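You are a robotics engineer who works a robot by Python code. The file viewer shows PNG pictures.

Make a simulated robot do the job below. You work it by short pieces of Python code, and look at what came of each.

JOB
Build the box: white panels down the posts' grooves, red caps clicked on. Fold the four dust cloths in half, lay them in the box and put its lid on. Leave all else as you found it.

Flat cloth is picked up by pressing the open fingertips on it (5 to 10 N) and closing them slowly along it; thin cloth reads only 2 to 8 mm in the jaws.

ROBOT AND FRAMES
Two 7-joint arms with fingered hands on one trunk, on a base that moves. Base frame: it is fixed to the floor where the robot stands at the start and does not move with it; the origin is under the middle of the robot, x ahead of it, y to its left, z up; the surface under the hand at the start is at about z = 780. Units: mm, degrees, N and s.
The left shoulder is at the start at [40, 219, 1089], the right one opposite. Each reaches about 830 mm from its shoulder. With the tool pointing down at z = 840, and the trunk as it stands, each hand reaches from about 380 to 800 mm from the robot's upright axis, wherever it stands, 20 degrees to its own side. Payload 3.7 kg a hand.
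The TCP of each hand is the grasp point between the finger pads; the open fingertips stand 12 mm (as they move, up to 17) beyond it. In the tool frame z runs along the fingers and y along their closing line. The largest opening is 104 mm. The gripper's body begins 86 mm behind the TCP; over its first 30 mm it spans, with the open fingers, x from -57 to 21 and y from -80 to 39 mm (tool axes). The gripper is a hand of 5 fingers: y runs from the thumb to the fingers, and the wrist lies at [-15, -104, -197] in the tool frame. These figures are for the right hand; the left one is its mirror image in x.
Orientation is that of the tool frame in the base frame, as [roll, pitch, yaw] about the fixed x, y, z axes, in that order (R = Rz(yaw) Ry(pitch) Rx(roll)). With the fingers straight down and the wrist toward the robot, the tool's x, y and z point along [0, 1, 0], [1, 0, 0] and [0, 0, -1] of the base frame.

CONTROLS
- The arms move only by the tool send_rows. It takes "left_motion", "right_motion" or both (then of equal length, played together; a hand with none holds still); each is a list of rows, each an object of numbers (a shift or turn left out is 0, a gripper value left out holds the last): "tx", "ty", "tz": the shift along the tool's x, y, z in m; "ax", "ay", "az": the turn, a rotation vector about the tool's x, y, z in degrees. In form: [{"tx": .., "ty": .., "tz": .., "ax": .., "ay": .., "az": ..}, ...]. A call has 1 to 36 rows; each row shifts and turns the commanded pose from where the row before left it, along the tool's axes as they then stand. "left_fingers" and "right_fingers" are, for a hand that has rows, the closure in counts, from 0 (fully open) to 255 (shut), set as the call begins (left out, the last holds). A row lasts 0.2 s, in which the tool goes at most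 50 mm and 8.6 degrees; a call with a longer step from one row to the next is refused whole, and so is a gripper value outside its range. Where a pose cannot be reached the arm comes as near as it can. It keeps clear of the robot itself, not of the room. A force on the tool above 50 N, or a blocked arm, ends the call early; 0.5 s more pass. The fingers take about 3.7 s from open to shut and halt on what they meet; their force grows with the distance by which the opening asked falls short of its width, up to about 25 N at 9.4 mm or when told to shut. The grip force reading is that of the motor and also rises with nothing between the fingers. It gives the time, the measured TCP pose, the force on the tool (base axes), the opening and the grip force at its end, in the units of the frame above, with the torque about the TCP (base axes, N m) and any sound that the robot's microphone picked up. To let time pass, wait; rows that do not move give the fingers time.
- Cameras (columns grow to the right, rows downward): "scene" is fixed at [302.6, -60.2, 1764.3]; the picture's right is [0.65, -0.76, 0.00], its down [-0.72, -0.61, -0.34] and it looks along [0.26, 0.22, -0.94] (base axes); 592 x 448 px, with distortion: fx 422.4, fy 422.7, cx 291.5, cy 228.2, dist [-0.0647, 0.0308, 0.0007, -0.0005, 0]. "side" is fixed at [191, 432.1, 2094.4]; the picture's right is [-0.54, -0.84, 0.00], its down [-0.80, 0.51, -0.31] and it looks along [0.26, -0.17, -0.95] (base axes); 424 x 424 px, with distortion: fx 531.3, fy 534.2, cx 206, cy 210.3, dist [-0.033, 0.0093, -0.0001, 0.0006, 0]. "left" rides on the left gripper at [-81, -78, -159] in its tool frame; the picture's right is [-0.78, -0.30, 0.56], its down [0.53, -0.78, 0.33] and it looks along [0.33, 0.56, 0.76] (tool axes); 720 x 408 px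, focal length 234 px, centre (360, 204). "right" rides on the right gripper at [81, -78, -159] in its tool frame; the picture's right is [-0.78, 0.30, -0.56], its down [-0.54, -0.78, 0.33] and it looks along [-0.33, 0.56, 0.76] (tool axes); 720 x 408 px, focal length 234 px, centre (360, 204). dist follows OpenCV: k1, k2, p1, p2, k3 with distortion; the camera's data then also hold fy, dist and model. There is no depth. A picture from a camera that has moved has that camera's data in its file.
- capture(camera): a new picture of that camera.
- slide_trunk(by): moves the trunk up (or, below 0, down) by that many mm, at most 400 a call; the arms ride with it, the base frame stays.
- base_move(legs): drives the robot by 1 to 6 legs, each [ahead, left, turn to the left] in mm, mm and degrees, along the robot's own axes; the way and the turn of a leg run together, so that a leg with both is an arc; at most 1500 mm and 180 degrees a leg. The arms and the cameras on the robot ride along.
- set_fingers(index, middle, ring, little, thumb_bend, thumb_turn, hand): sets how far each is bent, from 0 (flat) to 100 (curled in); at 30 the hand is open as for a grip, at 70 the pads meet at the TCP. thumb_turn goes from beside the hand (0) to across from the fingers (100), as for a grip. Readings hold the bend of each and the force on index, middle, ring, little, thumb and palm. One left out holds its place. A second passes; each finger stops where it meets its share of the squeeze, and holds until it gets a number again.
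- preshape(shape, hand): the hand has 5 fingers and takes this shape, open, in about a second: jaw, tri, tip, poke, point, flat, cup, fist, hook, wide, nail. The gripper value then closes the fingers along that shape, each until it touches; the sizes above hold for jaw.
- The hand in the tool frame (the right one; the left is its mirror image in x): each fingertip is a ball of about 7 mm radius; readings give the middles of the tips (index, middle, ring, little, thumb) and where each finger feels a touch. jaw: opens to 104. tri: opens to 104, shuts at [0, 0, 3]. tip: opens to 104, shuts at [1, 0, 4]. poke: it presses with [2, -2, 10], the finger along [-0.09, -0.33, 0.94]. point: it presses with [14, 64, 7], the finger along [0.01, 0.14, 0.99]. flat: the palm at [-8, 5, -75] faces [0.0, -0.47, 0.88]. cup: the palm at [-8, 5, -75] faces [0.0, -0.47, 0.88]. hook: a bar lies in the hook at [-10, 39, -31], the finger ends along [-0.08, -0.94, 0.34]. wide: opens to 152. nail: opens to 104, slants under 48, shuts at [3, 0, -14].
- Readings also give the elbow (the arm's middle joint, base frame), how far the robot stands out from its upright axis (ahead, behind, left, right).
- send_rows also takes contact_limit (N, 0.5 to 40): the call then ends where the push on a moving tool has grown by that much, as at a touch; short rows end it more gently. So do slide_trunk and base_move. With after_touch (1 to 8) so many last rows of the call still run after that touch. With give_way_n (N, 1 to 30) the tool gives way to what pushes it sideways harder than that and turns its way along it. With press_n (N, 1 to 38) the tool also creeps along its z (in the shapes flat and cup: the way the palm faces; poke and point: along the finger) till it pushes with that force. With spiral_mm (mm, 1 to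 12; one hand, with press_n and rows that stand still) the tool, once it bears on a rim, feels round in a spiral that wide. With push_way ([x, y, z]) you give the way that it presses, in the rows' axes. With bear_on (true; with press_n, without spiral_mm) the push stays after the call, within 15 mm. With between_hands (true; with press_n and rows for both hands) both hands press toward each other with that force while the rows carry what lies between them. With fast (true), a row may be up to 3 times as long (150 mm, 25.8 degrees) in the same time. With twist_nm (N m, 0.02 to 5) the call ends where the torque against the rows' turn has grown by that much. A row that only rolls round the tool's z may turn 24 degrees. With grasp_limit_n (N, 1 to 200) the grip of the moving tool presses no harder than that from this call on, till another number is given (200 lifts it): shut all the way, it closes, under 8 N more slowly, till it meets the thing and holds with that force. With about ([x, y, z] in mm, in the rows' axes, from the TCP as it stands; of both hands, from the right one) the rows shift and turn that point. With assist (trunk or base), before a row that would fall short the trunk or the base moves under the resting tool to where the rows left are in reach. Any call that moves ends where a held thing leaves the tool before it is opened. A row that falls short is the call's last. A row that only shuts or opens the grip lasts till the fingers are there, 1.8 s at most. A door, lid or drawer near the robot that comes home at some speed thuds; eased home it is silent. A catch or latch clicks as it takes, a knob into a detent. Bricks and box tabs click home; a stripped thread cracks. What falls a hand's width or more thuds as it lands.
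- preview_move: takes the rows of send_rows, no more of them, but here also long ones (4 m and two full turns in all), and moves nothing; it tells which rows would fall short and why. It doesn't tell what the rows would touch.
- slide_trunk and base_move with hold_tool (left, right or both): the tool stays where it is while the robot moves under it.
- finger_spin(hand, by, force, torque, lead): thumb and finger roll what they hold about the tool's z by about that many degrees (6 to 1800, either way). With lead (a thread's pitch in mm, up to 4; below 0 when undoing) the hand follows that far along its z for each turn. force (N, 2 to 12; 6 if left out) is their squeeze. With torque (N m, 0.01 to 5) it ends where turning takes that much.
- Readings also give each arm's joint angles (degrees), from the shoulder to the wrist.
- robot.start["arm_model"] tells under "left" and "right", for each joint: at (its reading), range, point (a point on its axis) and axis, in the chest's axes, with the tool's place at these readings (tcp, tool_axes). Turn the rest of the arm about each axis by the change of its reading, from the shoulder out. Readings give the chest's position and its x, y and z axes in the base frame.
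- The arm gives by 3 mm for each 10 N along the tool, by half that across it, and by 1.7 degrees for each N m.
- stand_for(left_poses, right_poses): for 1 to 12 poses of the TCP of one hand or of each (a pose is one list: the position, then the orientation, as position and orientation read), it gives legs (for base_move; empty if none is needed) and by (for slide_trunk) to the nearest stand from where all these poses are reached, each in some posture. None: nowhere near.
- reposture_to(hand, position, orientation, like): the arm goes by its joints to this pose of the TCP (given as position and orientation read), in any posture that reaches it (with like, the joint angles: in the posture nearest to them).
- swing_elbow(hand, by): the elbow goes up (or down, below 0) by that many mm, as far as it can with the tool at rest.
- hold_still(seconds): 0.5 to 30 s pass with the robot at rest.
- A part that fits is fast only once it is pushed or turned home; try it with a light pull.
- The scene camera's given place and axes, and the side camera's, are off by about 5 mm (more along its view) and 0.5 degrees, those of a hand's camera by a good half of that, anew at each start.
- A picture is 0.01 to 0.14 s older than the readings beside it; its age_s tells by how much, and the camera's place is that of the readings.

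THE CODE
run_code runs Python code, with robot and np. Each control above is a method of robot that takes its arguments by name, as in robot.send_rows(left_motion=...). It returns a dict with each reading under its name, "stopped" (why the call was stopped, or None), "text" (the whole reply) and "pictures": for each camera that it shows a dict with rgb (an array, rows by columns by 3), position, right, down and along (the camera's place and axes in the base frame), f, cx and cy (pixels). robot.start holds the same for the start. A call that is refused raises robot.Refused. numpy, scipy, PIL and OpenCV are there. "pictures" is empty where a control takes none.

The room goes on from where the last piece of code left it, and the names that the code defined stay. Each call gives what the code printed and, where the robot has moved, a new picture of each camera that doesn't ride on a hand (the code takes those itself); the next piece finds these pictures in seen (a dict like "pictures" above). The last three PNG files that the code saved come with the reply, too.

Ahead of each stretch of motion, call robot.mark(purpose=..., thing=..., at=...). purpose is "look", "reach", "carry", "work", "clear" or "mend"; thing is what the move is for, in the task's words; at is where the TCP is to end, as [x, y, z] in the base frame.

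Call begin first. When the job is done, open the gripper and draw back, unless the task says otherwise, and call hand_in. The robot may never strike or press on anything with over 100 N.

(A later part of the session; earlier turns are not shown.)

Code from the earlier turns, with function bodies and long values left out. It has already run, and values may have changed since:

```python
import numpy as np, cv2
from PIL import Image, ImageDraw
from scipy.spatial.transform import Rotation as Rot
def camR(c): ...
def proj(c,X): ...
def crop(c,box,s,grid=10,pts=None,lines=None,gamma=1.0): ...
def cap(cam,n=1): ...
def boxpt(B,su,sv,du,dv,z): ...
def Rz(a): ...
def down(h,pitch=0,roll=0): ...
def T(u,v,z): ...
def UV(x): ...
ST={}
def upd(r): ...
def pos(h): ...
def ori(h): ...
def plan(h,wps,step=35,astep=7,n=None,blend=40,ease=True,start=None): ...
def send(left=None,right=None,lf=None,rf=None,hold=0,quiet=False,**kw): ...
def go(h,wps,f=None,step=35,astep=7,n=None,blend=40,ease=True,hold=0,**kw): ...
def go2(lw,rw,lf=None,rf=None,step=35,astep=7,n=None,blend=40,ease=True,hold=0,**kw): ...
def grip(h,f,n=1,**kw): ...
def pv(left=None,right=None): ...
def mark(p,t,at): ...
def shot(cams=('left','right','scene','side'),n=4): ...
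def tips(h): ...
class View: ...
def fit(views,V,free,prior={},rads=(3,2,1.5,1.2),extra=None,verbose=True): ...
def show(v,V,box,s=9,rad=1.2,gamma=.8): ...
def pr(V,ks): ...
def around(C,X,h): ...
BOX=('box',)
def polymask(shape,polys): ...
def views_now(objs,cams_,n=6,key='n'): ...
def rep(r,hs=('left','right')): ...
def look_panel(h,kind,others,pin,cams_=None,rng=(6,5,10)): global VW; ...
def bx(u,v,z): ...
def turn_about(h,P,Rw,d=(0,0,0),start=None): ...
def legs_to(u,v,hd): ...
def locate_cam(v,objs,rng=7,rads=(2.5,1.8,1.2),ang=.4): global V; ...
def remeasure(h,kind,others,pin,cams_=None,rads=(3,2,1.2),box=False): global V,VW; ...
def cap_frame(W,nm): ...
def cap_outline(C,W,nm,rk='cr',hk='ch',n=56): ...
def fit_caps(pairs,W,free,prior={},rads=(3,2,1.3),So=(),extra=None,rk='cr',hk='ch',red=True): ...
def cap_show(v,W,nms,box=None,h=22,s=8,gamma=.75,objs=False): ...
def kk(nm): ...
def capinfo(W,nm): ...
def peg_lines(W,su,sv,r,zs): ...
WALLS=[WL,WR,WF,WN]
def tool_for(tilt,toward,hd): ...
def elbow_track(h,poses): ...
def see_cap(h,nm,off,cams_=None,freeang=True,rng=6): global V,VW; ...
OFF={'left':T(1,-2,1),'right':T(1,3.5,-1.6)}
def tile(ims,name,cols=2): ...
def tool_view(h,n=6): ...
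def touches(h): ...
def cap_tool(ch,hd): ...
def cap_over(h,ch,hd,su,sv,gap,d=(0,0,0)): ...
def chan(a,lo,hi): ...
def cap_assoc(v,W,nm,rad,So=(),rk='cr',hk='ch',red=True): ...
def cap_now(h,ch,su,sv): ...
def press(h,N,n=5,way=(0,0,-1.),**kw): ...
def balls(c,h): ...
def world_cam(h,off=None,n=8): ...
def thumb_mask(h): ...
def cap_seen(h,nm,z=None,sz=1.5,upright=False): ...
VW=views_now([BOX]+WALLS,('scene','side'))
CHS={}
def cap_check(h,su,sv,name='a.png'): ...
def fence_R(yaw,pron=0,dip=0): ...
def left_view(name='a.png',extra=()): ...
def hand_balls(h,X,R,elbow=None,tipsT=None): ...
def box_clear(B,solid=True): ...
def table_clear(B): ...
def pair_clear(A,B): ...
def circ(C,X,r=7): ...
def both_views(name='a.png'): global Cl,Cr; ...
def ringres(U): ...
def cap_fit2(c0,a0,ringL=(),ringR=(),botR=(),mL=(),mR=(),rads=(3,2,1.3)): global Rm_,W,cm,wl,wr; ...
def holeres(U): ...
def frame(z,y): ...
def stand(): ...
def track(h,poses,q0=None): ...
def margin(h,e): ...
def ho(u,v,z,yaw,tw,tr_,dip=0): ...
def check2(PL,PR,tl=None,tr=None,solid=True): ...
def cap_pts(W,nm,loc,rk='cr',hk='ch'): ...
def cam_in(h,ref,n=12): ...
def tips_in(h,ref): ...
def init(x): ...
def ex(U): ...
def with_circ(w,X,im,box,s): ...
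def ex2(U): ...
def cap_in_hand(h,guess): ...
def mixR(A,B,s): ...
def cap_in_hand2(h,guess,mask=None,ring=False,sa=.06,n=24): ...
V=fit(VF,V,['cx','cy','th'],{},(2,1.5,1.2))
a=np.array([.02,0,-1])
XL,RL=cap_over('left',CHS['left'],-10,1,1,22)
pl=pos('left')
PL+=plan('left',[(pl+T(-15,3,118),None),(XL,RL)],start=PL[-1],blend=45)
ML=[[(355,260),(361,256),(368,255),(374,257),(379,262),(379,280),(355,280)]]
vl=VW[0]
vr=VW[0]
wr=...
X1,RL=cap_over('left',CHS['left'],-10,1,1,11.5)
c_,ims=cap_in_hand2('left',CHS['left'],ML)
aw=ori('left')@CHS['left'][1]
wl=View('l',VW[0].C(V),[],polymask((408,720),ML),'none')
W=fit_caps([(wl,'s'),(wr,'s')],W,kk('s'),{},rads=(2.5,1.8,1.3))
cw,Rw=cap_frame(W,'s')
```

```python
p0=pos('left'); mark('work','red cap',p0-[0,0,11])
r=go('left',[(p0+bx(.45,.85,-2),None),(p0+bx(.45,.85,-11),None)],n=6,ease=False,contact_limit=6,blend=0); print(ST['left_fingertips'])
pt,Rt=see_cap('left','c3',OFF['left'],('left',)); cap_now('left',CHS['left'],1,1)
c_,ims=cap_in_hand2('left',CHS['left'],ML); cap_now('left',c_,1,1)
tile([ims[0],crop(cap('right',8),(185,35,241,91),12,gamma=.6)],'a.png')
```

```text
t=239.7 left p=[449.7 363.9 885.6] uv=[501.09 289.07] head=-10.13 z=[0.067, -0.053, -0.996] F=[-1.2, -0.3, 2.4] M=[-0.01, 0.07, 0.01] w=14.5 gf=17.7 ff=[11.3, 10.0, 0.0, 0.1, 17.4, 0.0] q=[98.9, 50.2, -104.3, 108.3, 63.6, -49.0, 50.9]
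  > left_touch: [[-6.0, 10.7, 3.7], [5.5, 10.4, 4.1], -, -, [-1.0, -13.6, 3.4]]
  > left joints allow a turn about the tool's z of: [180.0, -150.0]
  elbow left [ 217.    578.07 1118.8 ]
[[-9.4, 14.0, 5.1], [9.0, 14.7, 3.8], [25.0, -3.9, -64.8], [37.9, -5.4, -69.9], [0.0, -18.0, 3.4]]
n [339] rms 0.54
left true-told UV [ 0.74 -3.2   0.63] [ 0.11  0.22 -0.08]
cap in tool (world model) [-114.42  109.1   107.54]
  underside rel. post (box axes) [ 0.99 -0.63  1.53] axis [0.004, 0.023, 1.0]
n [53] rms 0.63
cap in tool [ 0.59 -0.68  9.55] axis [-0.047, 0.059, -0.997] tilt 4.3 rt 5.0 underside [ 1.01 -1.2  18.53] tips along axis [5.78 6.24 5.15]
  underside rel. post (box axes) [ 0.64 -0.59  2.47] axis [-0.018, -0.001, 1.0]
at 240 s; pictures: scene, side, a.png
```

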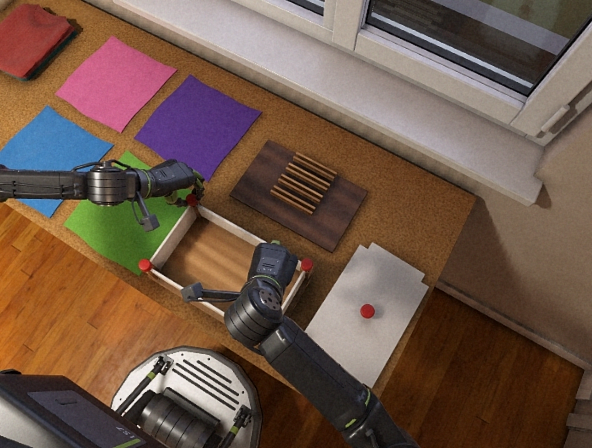

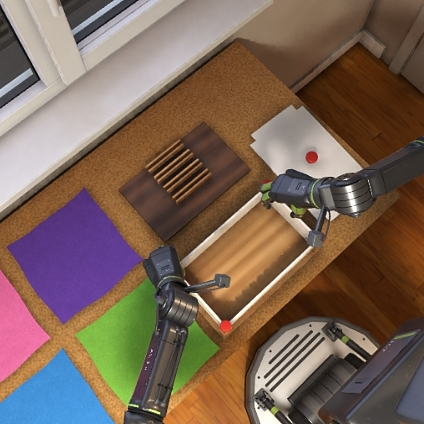

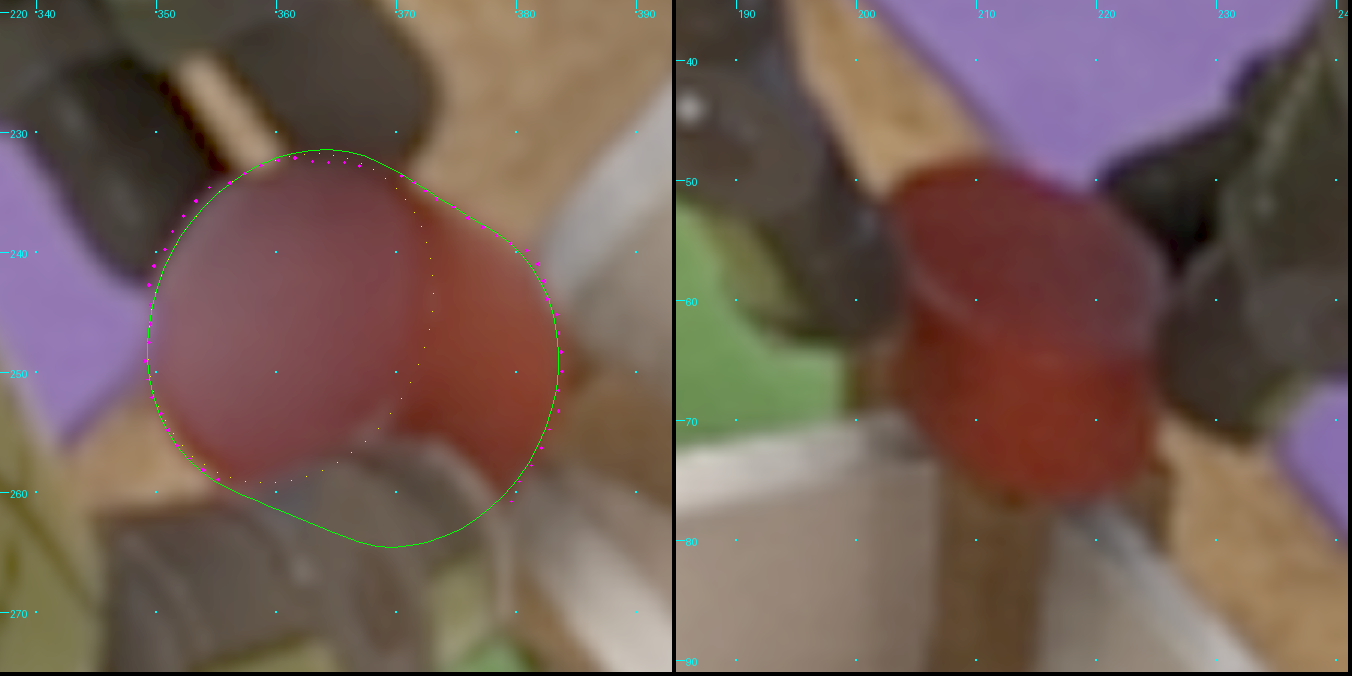

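```python
r=press('left',35,7,grasp_limit_n=200,left_fingers=255); print(ST['left_fingertips'])
snapped='snap' in r['text']
A=cap('right',8)
if snapped:
    F=ST['left_force'][2]; p0=pos('left')
    r=go('left',[(p0+[0,0,F/1.75+3],None)],n=4,ease=False,hold=2)
    pt,Rt=see_cap('left','c3',OFF['left'],('left',))
tile([crop(A,(185,35,241,91),12,gamma=.6),crop(cap('right',8),(185,35,241,91),12,gamma=.6),crop(cap('left',8),(340,220,396,276),12,gamma=.6)],'a.png',3)
```

```text
t=241.3 left p=[451.  362.4 878.9] uv=[502.14 287.39] head=-10.17 z=[0.09, -0.057, -0.994] F=[-4.3, 2.0, 31.5] M=[-0.01, 0.0, 0.02] w=16.5 gf=24.7 ff=[15.9, 13.7, 0.0, 0.0, 27.9, 0.0] q=[96.9, 50.2, -104.0, 108.0, 60.6, -47.4, 52.0]
  > left_mean force: [-4.29, 1.71, 22.07]
  > left_touch: [[-6.9, 8.5, 2.7], [8.1, 9.1, 2.2], -, -, [0.8, -14.4, 1.8]]
  > right_mean force: [-0.07, 0.14, -0.51]
  > left joints allow a turn about the tool's z of: [180.0, -150.0]
  > heard: snap
  elbow left [ 218.18  579.1  1111.9 ]
[[-9.9, 11.8, 2.9], [9.8, 13.3, 2.1], [25.0, -3.9, -64.8], [37.9, -5.4, -69.9], [2.3, -18.6, 2.6]]
t=242.6 left p=[450.7 362.9 880.7] uv=[501.92 287.93] head=-9.92 z=[0.076, -0.051, -0.996] F=[-2.2, -1.5, 4.1] M=[0.0, -0.02, 0.0] w=15.2 gf=24.7 ff=[13.4, 11.8, 0.0, 0.1, 23.3, 0.0] q=[97.3, 50.1, -103.4, 108.5, 61.5, -49.2, 51.8]
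  > left_mean force: [-2.71, -1.37, 4.16]
  > left_touch: [[-6.8, 9.5, 3.2], [8.1, 9.2, 2.3], -, -, [0.9, -13.9, 2.6]]
  > right_mean force: [-0.29, 0.27, -0.08]
  > left joints allow a turn about the tool's z of: [180.0, -150.0]
  elbow left [ 218.02  578.11 1113.1 ]
n [333] rms 0.57
left true-told UV [ 0.25 -3.19  0.72] [ 0.18  0.13 -0.08]
cap in tool (world model) [-114.52  107.36  103.17]
at 243 s; pictures: scene, side, a.png
```

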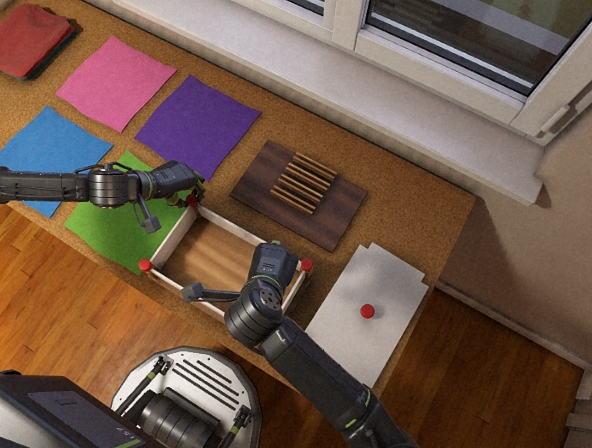

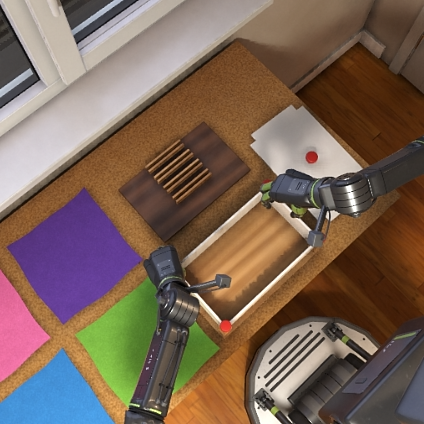

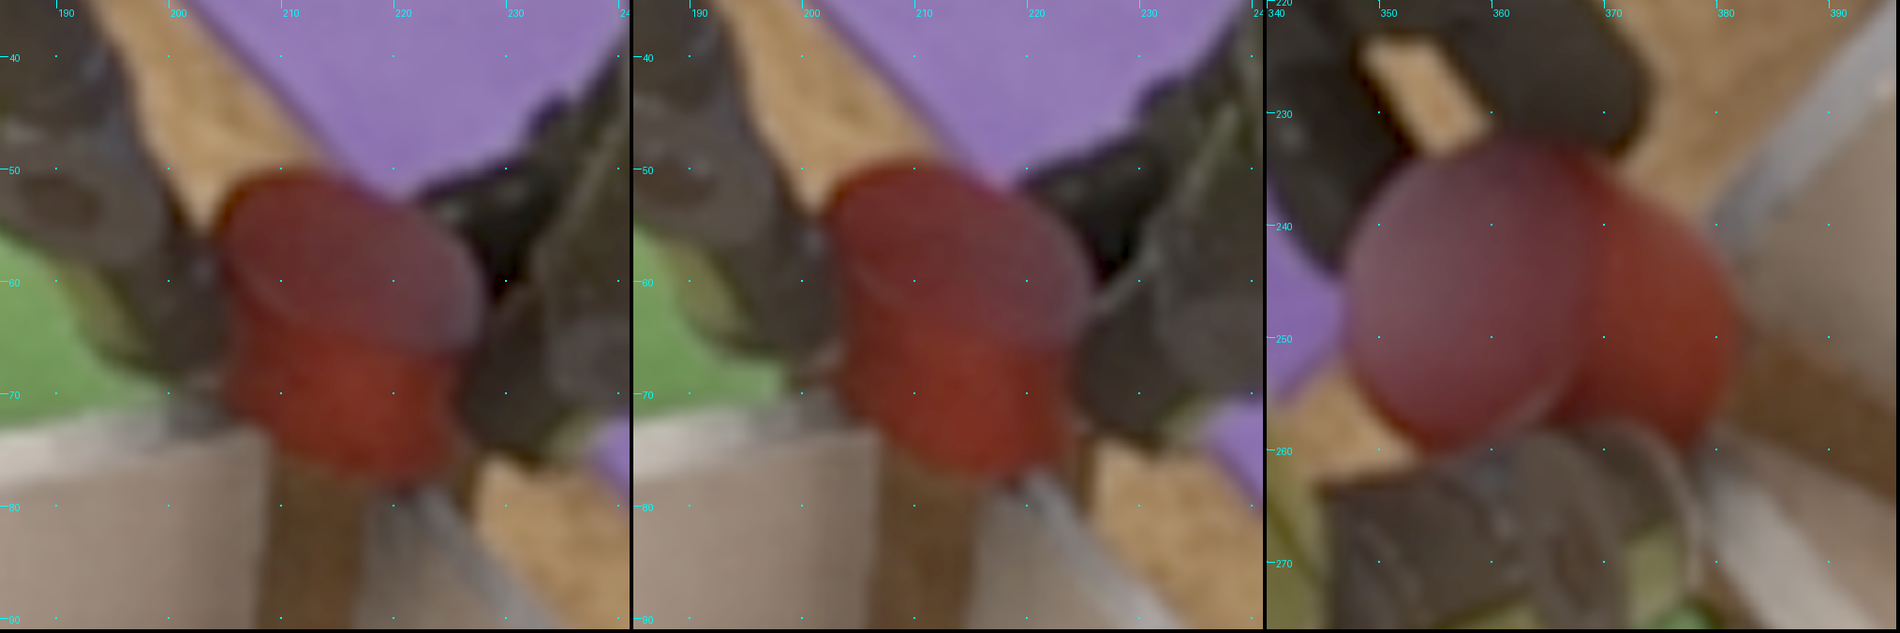

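```python
A=cap('right',8)
r=go('left',[(pos('left')+[0,0,5.2],None)],n=2,ease=False,hold=2)
pt,Rt=see_cap('left','c3',OFF['left'],('left',))
tile([crop(A,(185,35,241,91),12,gamma=.6),crop(cap('right',8),(185,35,241,91),12,gamma=.6),crop(cap('left',8),(340,220,396,276),12,gamma=.6)],'a.png',3)
```

```text
t=243.5 left p=[450.8 363.8 882. ] uv=[502.16 288.8 ] head=-9.93 z=[0.069, -0.051, -0.996] F=[0.1, -2.0, -5.2] M=[-0.01, -0.05, 0.01] w=14.2 gf=24.7 ff=[15.7, 17.4, 0.0, 0.0, 22.9, 0.1] q=[97.6, 50.3, -103.2, 108.5, 62.3, -49.6, 51.3]
  > left_mean force: [-0.09, -2.27, -4.26]
  > left_touch: [[-6.7, 10.0, 4.0], [6.2, 10.0, 3.3], -, -, [-0.7, -14.1, 2.4]]
  > right_mean force: [-0.35, 0.27, -0.13]
  > left joints allow a turn about the tool's z of: [180.0, -150.0]
  elbow left [ 217.24  578.94 1113.9 ]
n [338] rms 0.54
left true-told UV [ 0.27 -3.22  0.38] [ 0.18  0.16 -0.1 ]
cap in tool (world model) [-115.17  108.11  103.54]
at 243 s; pictures: scene, side, a.png
```

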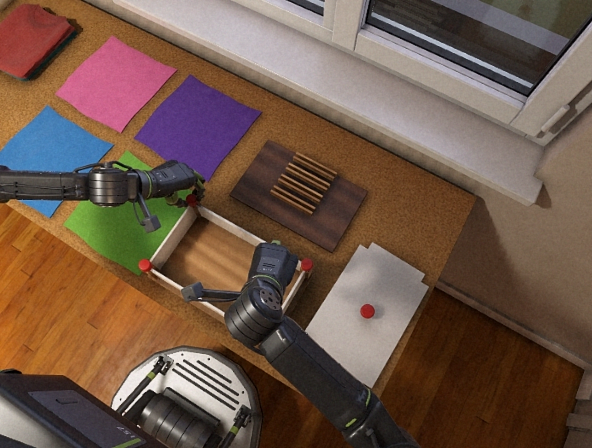

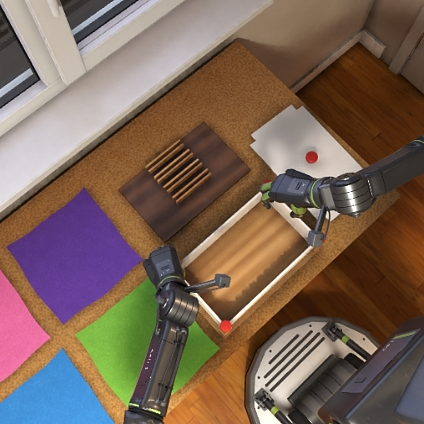

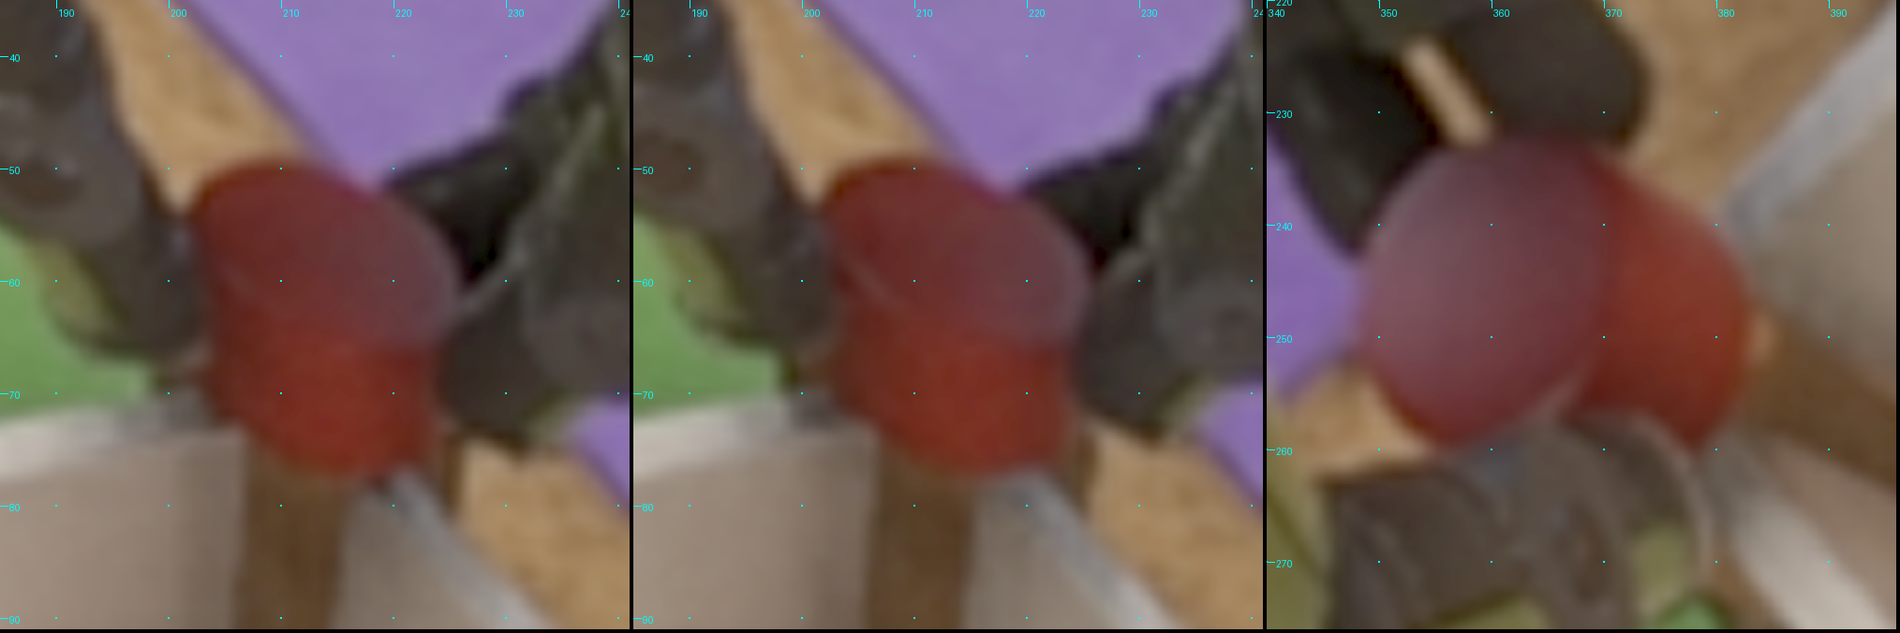

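```python
mark('clear','red cap',pos('left')+[0,0,60])
grip('left',150,quiet=True)
pt,Rt=see_cap('left','c3',OFF['left'],('left',))
w=View('t',VW[0].C(V),[],thumb_mask('left'),'none'); P=boxpt(V,1,1,0,0,V['zt'])
W=dict(V); W.update(zip(kk('s'),[P[0],P[1],P[2]+9.3,0,0])); W=fit_caps([(w,'s')],W,['sx','sy','sz'],{'sx':(P[0],.2),'sy':(P[1],.2)}); print('gap',W['sz']-9-P[2],W['sx']-P[0],W['sy']-P[1])
def orthoUV(c,z,u0,u1,v0,v1,s=1.5,grid=50,gamma=1.,pts=(),lines=()):
    us=np.arange(u1,u0,-1/s);vs=np.arange(v1,v0,-1/s);U,Vv=np.meshgrid(us,vs,indexing='ij')
    X=np.stack([U,Vv,np.full_like(U,z)],-1)@Rz(9).T; uv=proj(c,X).astype(np.float32)
    im=cv2.remap(c['rgb'],uv[...,0],uv[...,1],cv2.INTER_CUBIC); im[((X-c['position'])@camR(c)[2])<10]=0
    if gamma!=1: im=(255*(im/255.)**gamma).astype(np.uint8)
    im=Image.fromarray(im); d=ImageDraw.Draw(im)
    if grid:
        for u in range(int(np.ceil(u0/grid)*grid),int(u1),grid):
            d.text((2,(u1-u)*s-4),str(u),fill=(0,255,255))
            for v in range(int(np.ceil(v0/grid)*grid),int(v1),grid):
                a=(v1-v)*s;b=(u1-u)*s; d.line([(a-2,b),(a+2,b)],fill=(0,255,255)); d.line([(a,b-2),(a,b+2)],fill=(0,255,255))
        for v in range(int(np.ceil(v0/grid)*grid),int(v1),grid): d.text(((v1-v)*s-8,2),str(v),fill=(0,255,255))
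    for p in pts: a=(v1-p[1])*s;b=(u1-p[0])*s; d.line([(a-5,b),(a+5,b)],fill=(255,255,0)); d.line([(a,b-5),(a,b+5)],fill=(255,255,0))
    for L in lines: d.line([((v1-p[1])*s,(u1-p[0])*s) for p in L],fill=(255,255,0))
    return im
VF=views_now([BOX]+WALLS,('scene','side'),8); V=fit(VF,V,['cx','cy','th'],{},(2,1.5,1.2)); pr(V,['cx','cy','th']); print(UV([V['cx'],V['cy'],0]))
Cs,Ci=[v.C(V) for v in VF]
S0=dict(Cs);S0['rgb']=robot.start['pictures']['scene']['rgb']; I0=dict(Ci);I0['rgb']=robot.start['pictures']['side']['rgb']
tile([orthoUV(c,783,260,880,280,900,1.5) for c in(S0,I0,Cs,Ci)],'a.png')
```

```text
n [339] rms 0.56
left true-told UV [ 0.45 -3.27  0.52] [ 0.21  0.16 -0.08]
cap in tool (world model) [-115.69  108.22  103.63]
n [65] rms 0.6
gap 0.7978413446319337 0.2922144903261028 -0.5816007316247465
n [226, 277] rms 0.49
cx=388.54±0.09  cy=196.36±0.09  th=10.05±0.05
[414.48 133.16   0.  ]
at 246 s; pictures: scene, side, a.png
```

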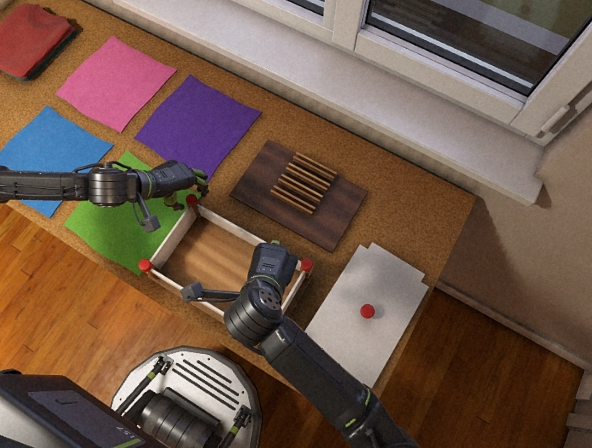

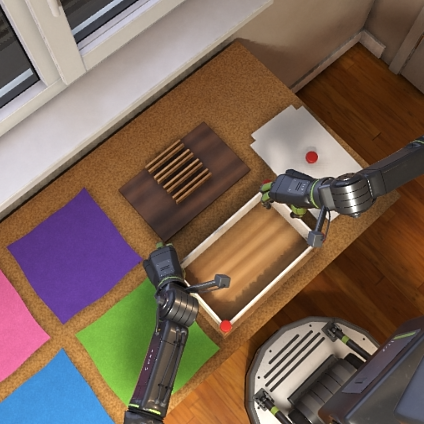

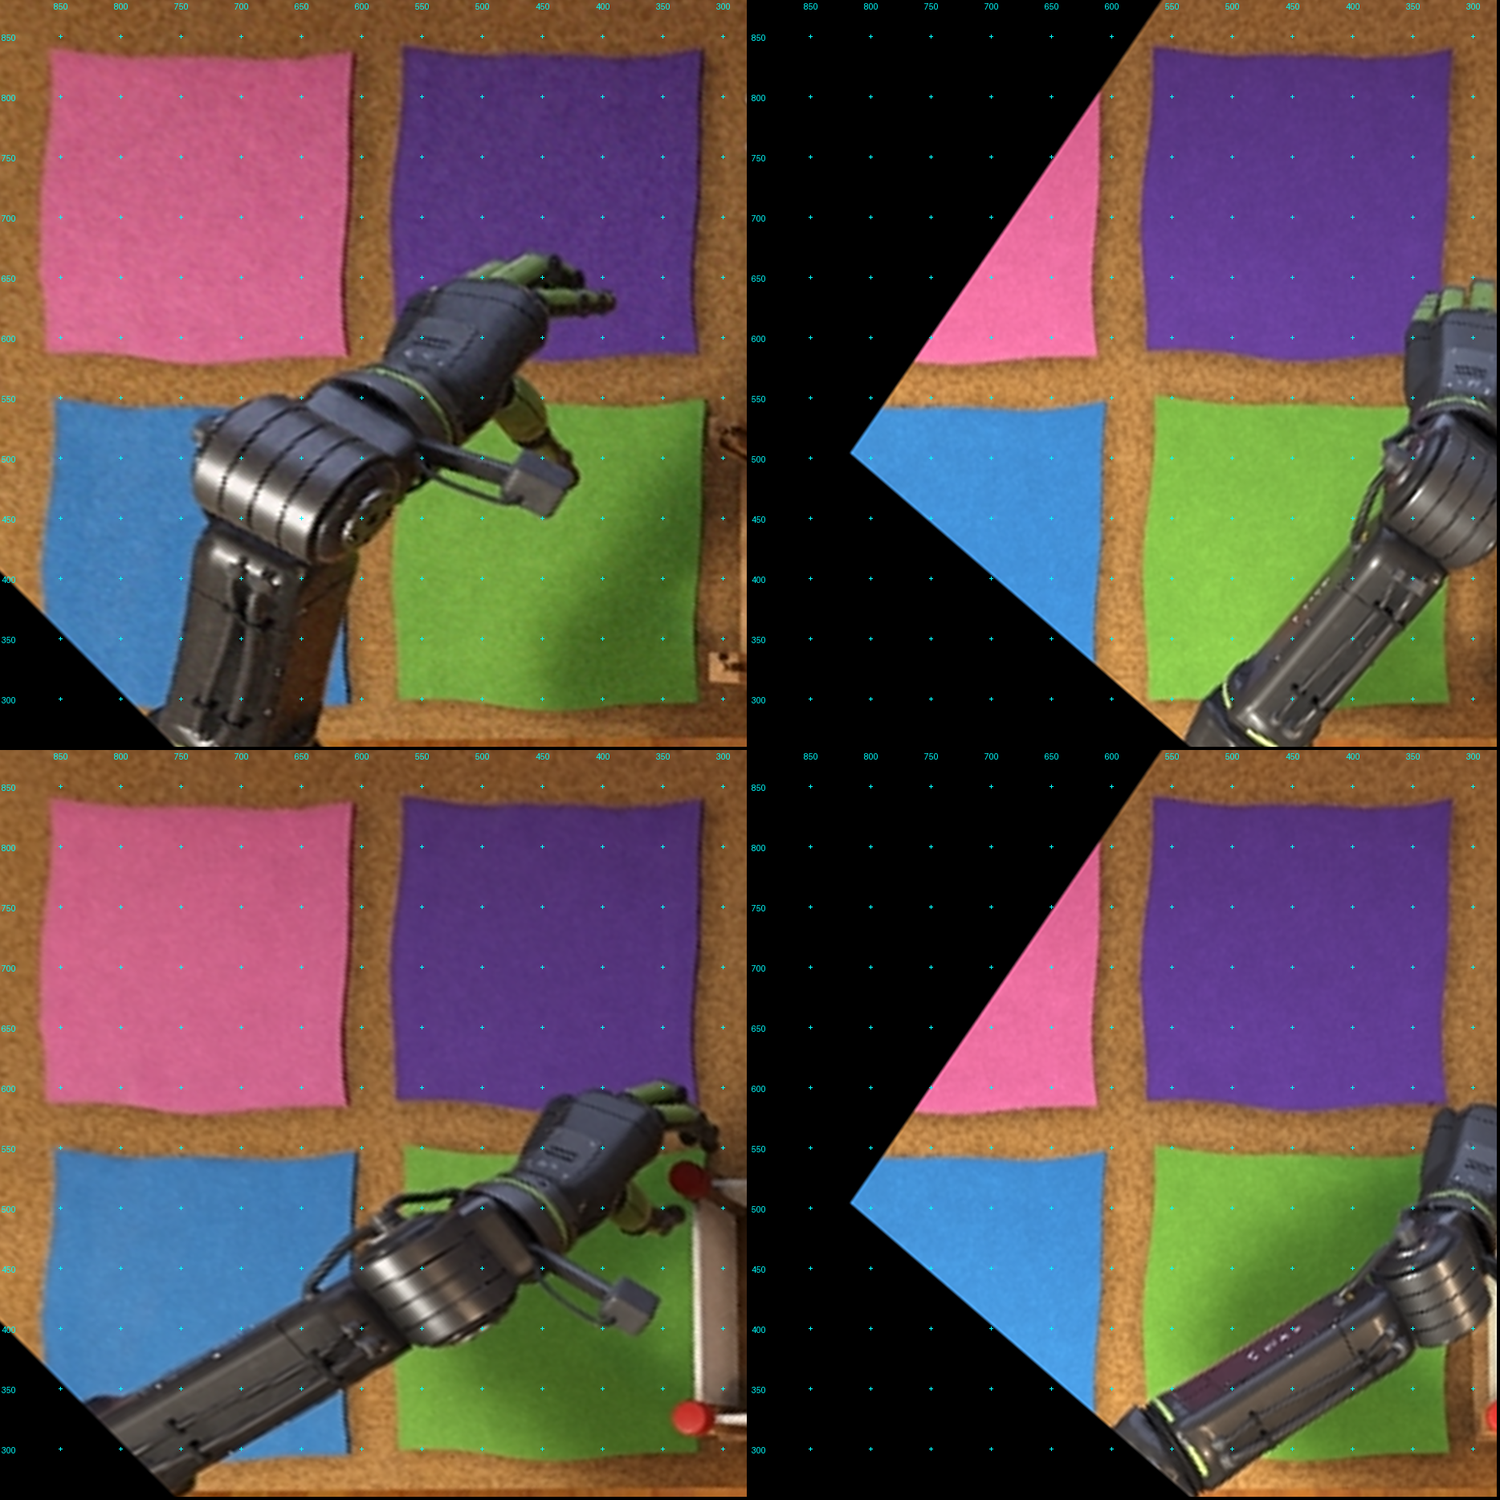

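```python
CL={'green':(421,444.),'purple':(709.5,445.),'blue':(419.5,736.),'pink':(708.,737.)}
S_=168;TOE=22
def pair(u,v,z,pitch=0,yaw=0,S=None,toe=None,off=True):
    """TCP poses (left,right); pitch>0 leans the wrists toward the robot (about the v axis)"""
    S=S or S_;toe=TOE if toe is None else toe; Q=Rz(9+yaw); Pm=Q@Rot.from_euler('y',-pitch,degrees=True).as_matrix()@Q.T; o=[]
    for h,s in(('left',1),('right',-1)): o.append((T(u,v,z)+Q@[0,s*S/2,0]-(OFF[h] if off else 0),Pm@down(9+yaw-s*toe)))
    return o
OFF['left']=T(.5,-3,0.3);OFF['right']=T(.5,3,-.5)
JAW=[[6,30,3],[-11,30,4],[-28,31,0],[-43,30,-15],[0,-31,3]];JAWL=[[-a,b,c] for a,b,c in JAW]
a,b=pair(421,444,880); a0,b0=pair(421,444,794)
PL=plan('left',[(pos('left')+[0,0,70],None),(a[0]+[0,0,70],a[1]),a,a0]); PR=plan('right',[(b[0]+[0,0,90],b[1]),b,b0],n=len(PL)+3); PL=plan('left',[(pos('left')+[0,0,70],None),(a[0]+[0,0,70],a[1]),a,a0],n=len(PR))
check2(PL,PR,JAWL,JAW); pv(PL,PR)
print(pair(0,0,0,20)[0][1][:,2])
```

```text
rows: boxL boxR tabL tabR pair errL errR elbL elbR
[[   7   21   46   59   65   79   98  120  143  168  191  206  203  198  197  192  182  178]
 [  92   98   97   97   97   96   96   88   83   82   83   75   56   36   26   23   19   15]
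 [ 101  123  149  160  160  160  160  160  160  160  160  148  121   93   65   38   15    4]
 [ 186  186  185  185  184  184  183  183  182  182  180  161  131  101   71   41   17    5]
 [ 142  113   84   73   66   59   53   46   40   35   30   28   30   30   29   29   29   29]
 [   0    0    0    0    0    0    0    0    0    0    0    0    0    0    0    0    0    0]
 [   0    0    0    0    0    0    0    0    0    0    0    0    0    0    0    0    0    0]
 [1119 1128 1139 1140 1136 1132 1127 1123 1118 1113 1108 1103 1099 1096 1093 1090 1088 1086]
 [1098 1100 1103 1105 1108 1111 1113 1115 1117 1119 1120 1111 1095 1079 1063 1047 1035 1028]]
[  61.17  655.16 1086.47    0.     92.64   82.1  -111.81  101.78   89.65  -34.28   -5.07] [ 306.47   13.69 1028.28    0.     78.49  -15.39  -96.45   71.61 -135.35   71.29 -104.49]
every row is in reach
[ 0.34  0.05 -0.94]
at 246 s; pictures: scene, side
```

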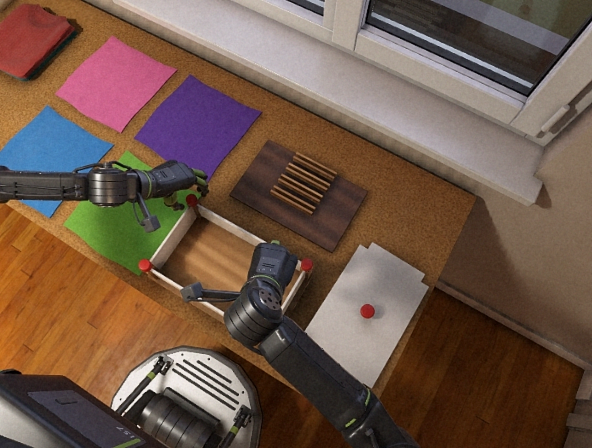

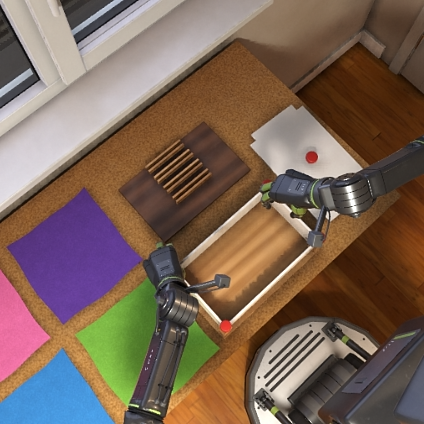

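```python
TOE=20
go('left',[(pos('left')+T(0,10,62),None)],n=3,ease=False,quiet=True)
a,b=pair(421,444,830,yaw=0.6)
mark('reach','green dust cloth',(a[0]+b[0])/2-[0,0,36])
upd(robot.preshape(shape='jaw',hand='left')); upd(robot.preshape(shape='jaw',hand='right'))
wr_=[(b[0]+T(0,-15,130),b[1]),b]; wl_=[(a[0]+T(0,0,110),a[1]),a]
PR=plan('right',wr_,blend=50); n=len(PR); PL=plan('left',wl_,n=n,blend=50)
check2(PL,PR,JAWL,JAW); pv(PL,PR)
```

```text
rows: boxL boxR tabL tabR pair errL errR elbL elbR
[[  53   54   64   80  101  123  147  171  192  202  201  199  195  190]
 [  92   96   95   93   92   90   82   75   73   59   41   24   21   22]
 [ 154  154  153  153  152  152  152  151  146  127  100   73   51   40]
 [ 185  184  182  181  179  178  176  174  170  150  117   83   55   41]
 [ 140  130  118  106   94   83   71   60   49   39   32   27   24   22]
 [   0    0    0    0    0    0    0    0    0    0    0    0    0    0]
 [   0    0    0    0    0    0    0    0    0    0    0    0    0    0]
 [1136 1133 1130 1126 1122 1117 1113 1109 1104 1099 1095 1093 1091 1090]
 [1098 1100 1102 1105 1107 1109 1111 1113 1113 1104 1086 1068 1053 1046]]
[  50.08  657.06 1089.61    0.     95.26   84.22 -107.76  104.87   87.16  -40.82    0.34] [ 309.64   13.97 1046.22    0.     81.74  -15.4   -93.16   73.07 -132.91   75.29 -104.77]
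every row is in reach
at 249 s; pictures: scene, side
```

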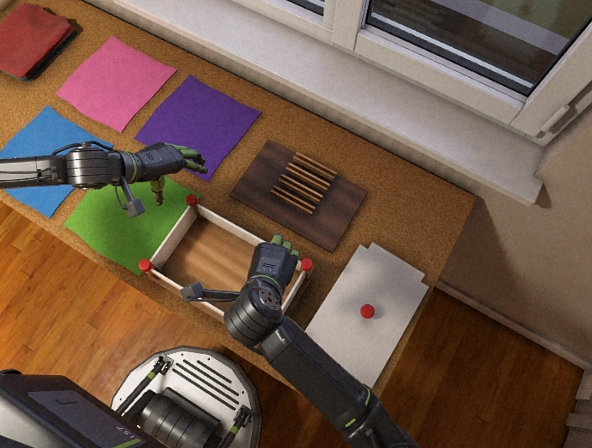

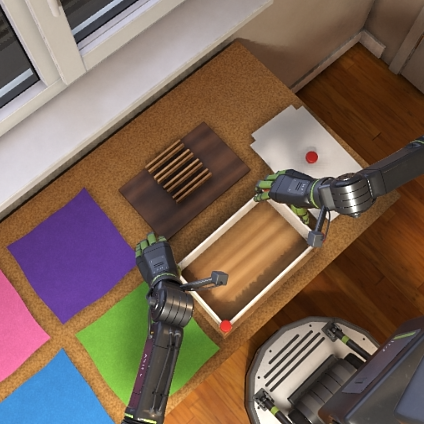

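```python
r=send(PL,PR,lf=140,rf=140); print(ST['left_fingertips'],ST['right_fingertips'])
def hands_ortho(z,u0,u1,v0,v1,s=2.4,name='a.png',fixed=True):
    Cl=world_cam('left');Cr=world_cam('right'); pts=[UV(t+OFF[h]) for h in('left','right') for t in tips(h)]
    ims=[orthoUV(c,z,u0,u1,v0,v1,s,pts=pts) for c in(Cl,Cr)]
    if fixed: ims+=[orthoUV(v.C(V),z,u0,u1,v0,v1,s,pts=pts) for v in views_now([BOX],('scene','side'))]
    tile(ims,name); return Cl,Cr
Cl,Cr=hands_ortho(783,260,590,280,610)
tile([crop(c,(0,0,720,408),1.3,grid=0) for c in(Cl,Cr)],'b.png')
```

```text
t=252.2 left p=[331.2 590.6 829.3] uv=[419.51 531.52] head=-10.70 z=[-0.001, -0.003, -1.0] F=[0.0, -0.1, 0.0] M=[0.02, 0.01, 0.01] w=46.2 gf=0.0 ff=[0.0, 0.0, 0.1, 0.0, 0.1, 0.0] q=[98.6, 84.4, -110.7, 105.6, 87.0, -41.0, 0.8]
t=252.2 right p=[359.4 418.9 829.1] uv=[420.51 357.52] head=29.40 z=[-0.002, -0.003, -1.0] F=[0.0, 0.2, -0.3] M=[-0.01, 0.0, -0.02] w=46.9 gf=0.1 ff=[0.1, 0.0, 0.1, 0.0, 0.1, 0.0] q=[82.8, -15.0, -94.1, 74.0, -131.9, 75.0, -103.7]
  > left joints allow a turn about the tool's z of: [170.0, -160.0]
  > right joints allow a turn about the tool's z of: [20.0, -50.0]
  elbow left [  49.81  658.41 1090.  ]
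  elbow right [ 310.79   12.54 1051.2 ]
[[-5.7, 30.0, 4.6], [11.1, 30.3, 4.2], [28.6, 31.1, -0.1], [42.4, 33.3, -12.5], [0.9, -30.6, 2.9]] [[6.5, 30.2, 4.1], [-10.4, 30.7, 4.1], [-26.7, 31.2, -0.3], [-41.6, 33.6, -12.3], [-0.4, -30.7, 3.1]]
at 252 s; pictures: scene, side, a.png, b.png
```

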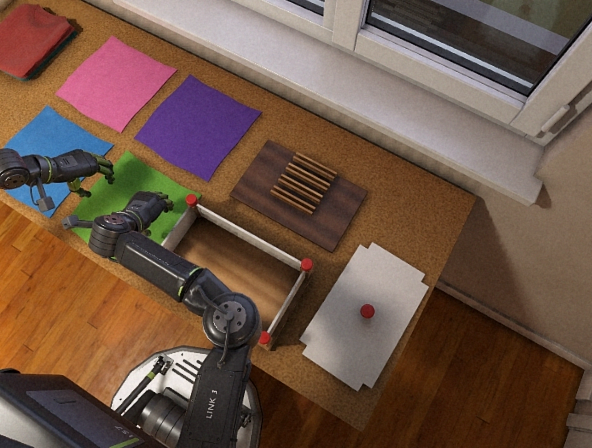

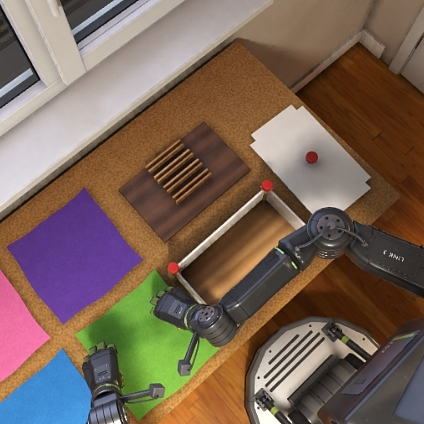

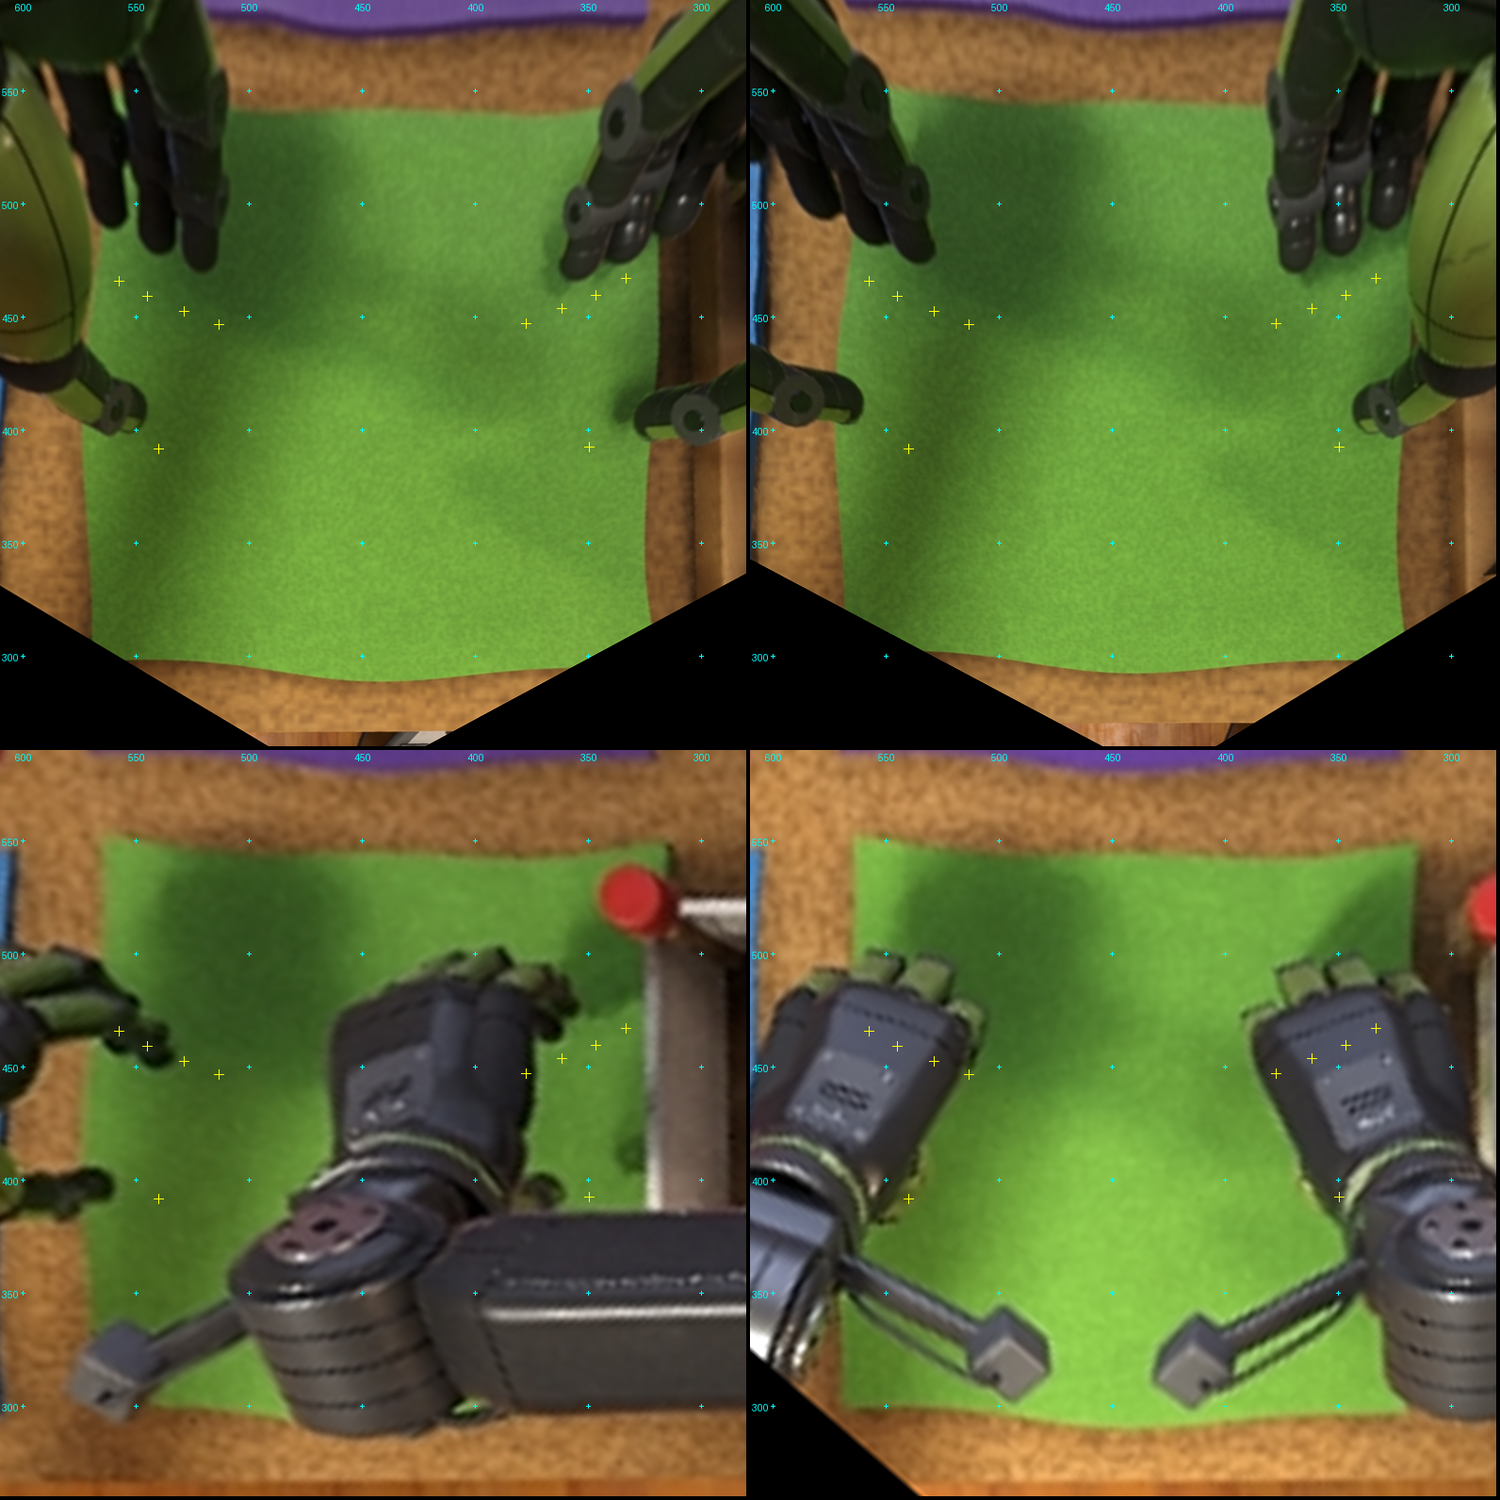

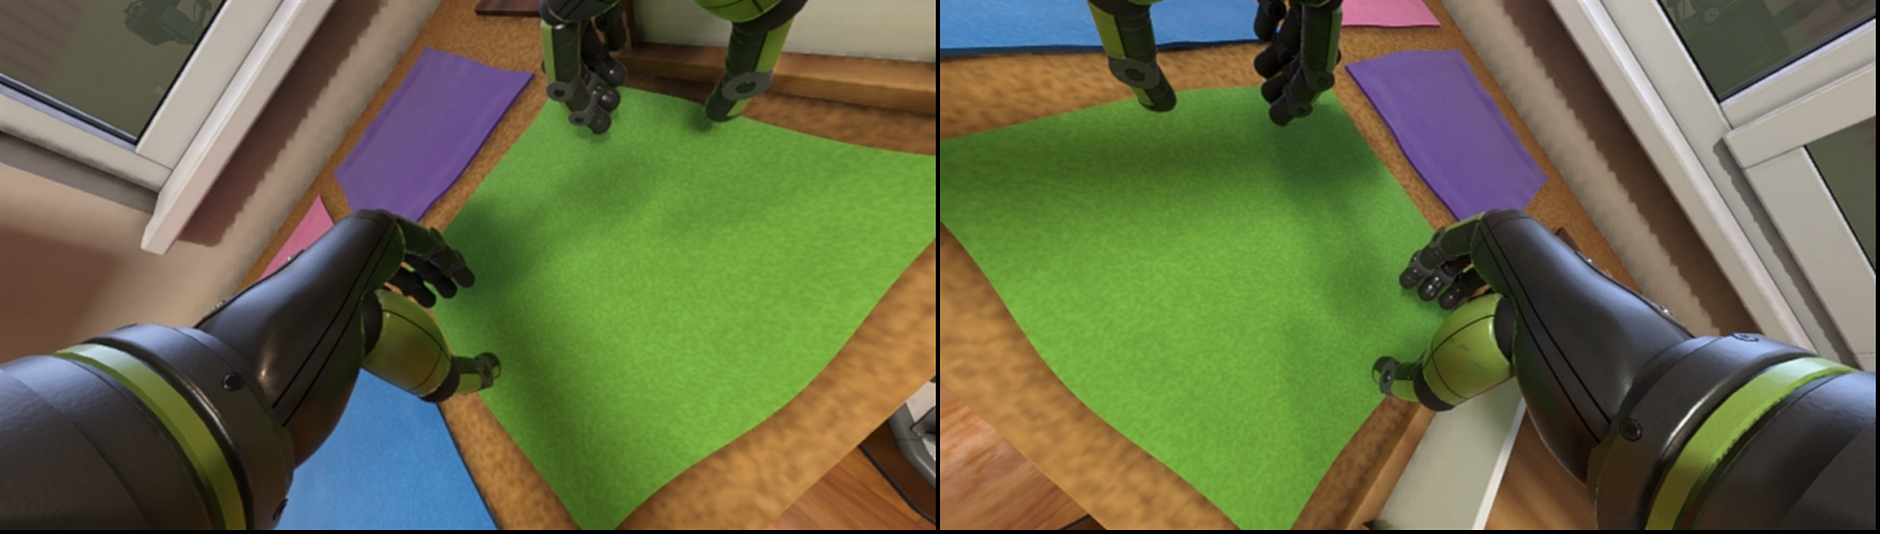

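```python
OFF['left']=T(3.3,-3,.3);OFF['right']=T(-.2,3,-.5)
a,b=pair(420.3,444,797,yaw=-0.6)
a=(a[0],ori('left'));b=(b[0],ori('right'))
print(UV(a[0]+OFF['left']),UV(b[0]+OFF['right']))
r=go2([a],[b],n=3,quiet=True)
def press2(N,n,lf=None,rf=None,**kw):
    k={}
    if lf is not None: k.update(left_fingers=lf,right_fingers=rf)
    r=upd(robot.send_rows(left_motion=[{'tx':0.}]*n,right_motion=[{'tx':0.}]*n,press_n=N,**k,**kw)); rep(r); return r
mark('work','green dust cloth',(a[0]+b[0])/2-[0,0,4])
r=press2(7,4); print(ST['left_fingertips'],ST['right_fingertips'])
I=shot(('left','right'))
tile([crop(I[h],(0,0,720,408),1.3,grid=0) for h in('left','right')],'b.png')
```

```text
[421.18 528.   797.  ] [419.42 360.   797.  ]
t=255.3 left p=[330.7 589.4 792.6] uv=[418.83 530.41] head=-10.70 z=[0.005, -0.001, -1.0] F=[-1.1, -0.6, 6.4] M=[0.01, -0.04, -0.01] w=45.9 gf=0.1 ff=[0.1, 0.1, 0.1, 0.1, 0.0, 0.0] q=[93.9, 82.6, -113.1, 103.7, 84.8, -34.0, 1.5]
t=255.3 right p=[360.1 416.8 792.9] uv=[420.87 355.34] head=29.40 z=[0.001, -0.002, -1.0] F=[0.6, -1.0, 8.0] M=[-0.01, -0.03, -0.03] w=47.2 gf=0.0 ff=[0.0, 0.0, 0.0, 0.1, 0.1, 0.0] q=[76.9, -15.0, -94.6, 72.1, -137.6, 73.5, -104.2]
  > left_mean force: [-0.56, -0.09, 3.67]
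  > right_mean force: [0.34, -0.4, 4.13]
  > left joints allow a turn about the tool's z of: [170.0, -160.0]
  > right joints allow a turn about the tool's z of: [20.0, -50.0]
  elbow left [  58.49  656.94 1086.  ]
  elbow right [ 304.76   12.18 1020.  ]
[[-5.7, 30.0, 4.6], [11.4, 29.5, 4.0], [28.6, 31.1, -0.1], [42.4, 33.3, -12.5], [-0.6, -32.0, 2.7]] [[5.9, 30.7, 3.6], [-10.4, 30.7, 4.1], [-26.7, 31.2, -0.3], [-41.6, 33.6, -12.3], [-0.4, -30.7, 3.1]]
at 255 s; pictures: scene, side, b.png
```

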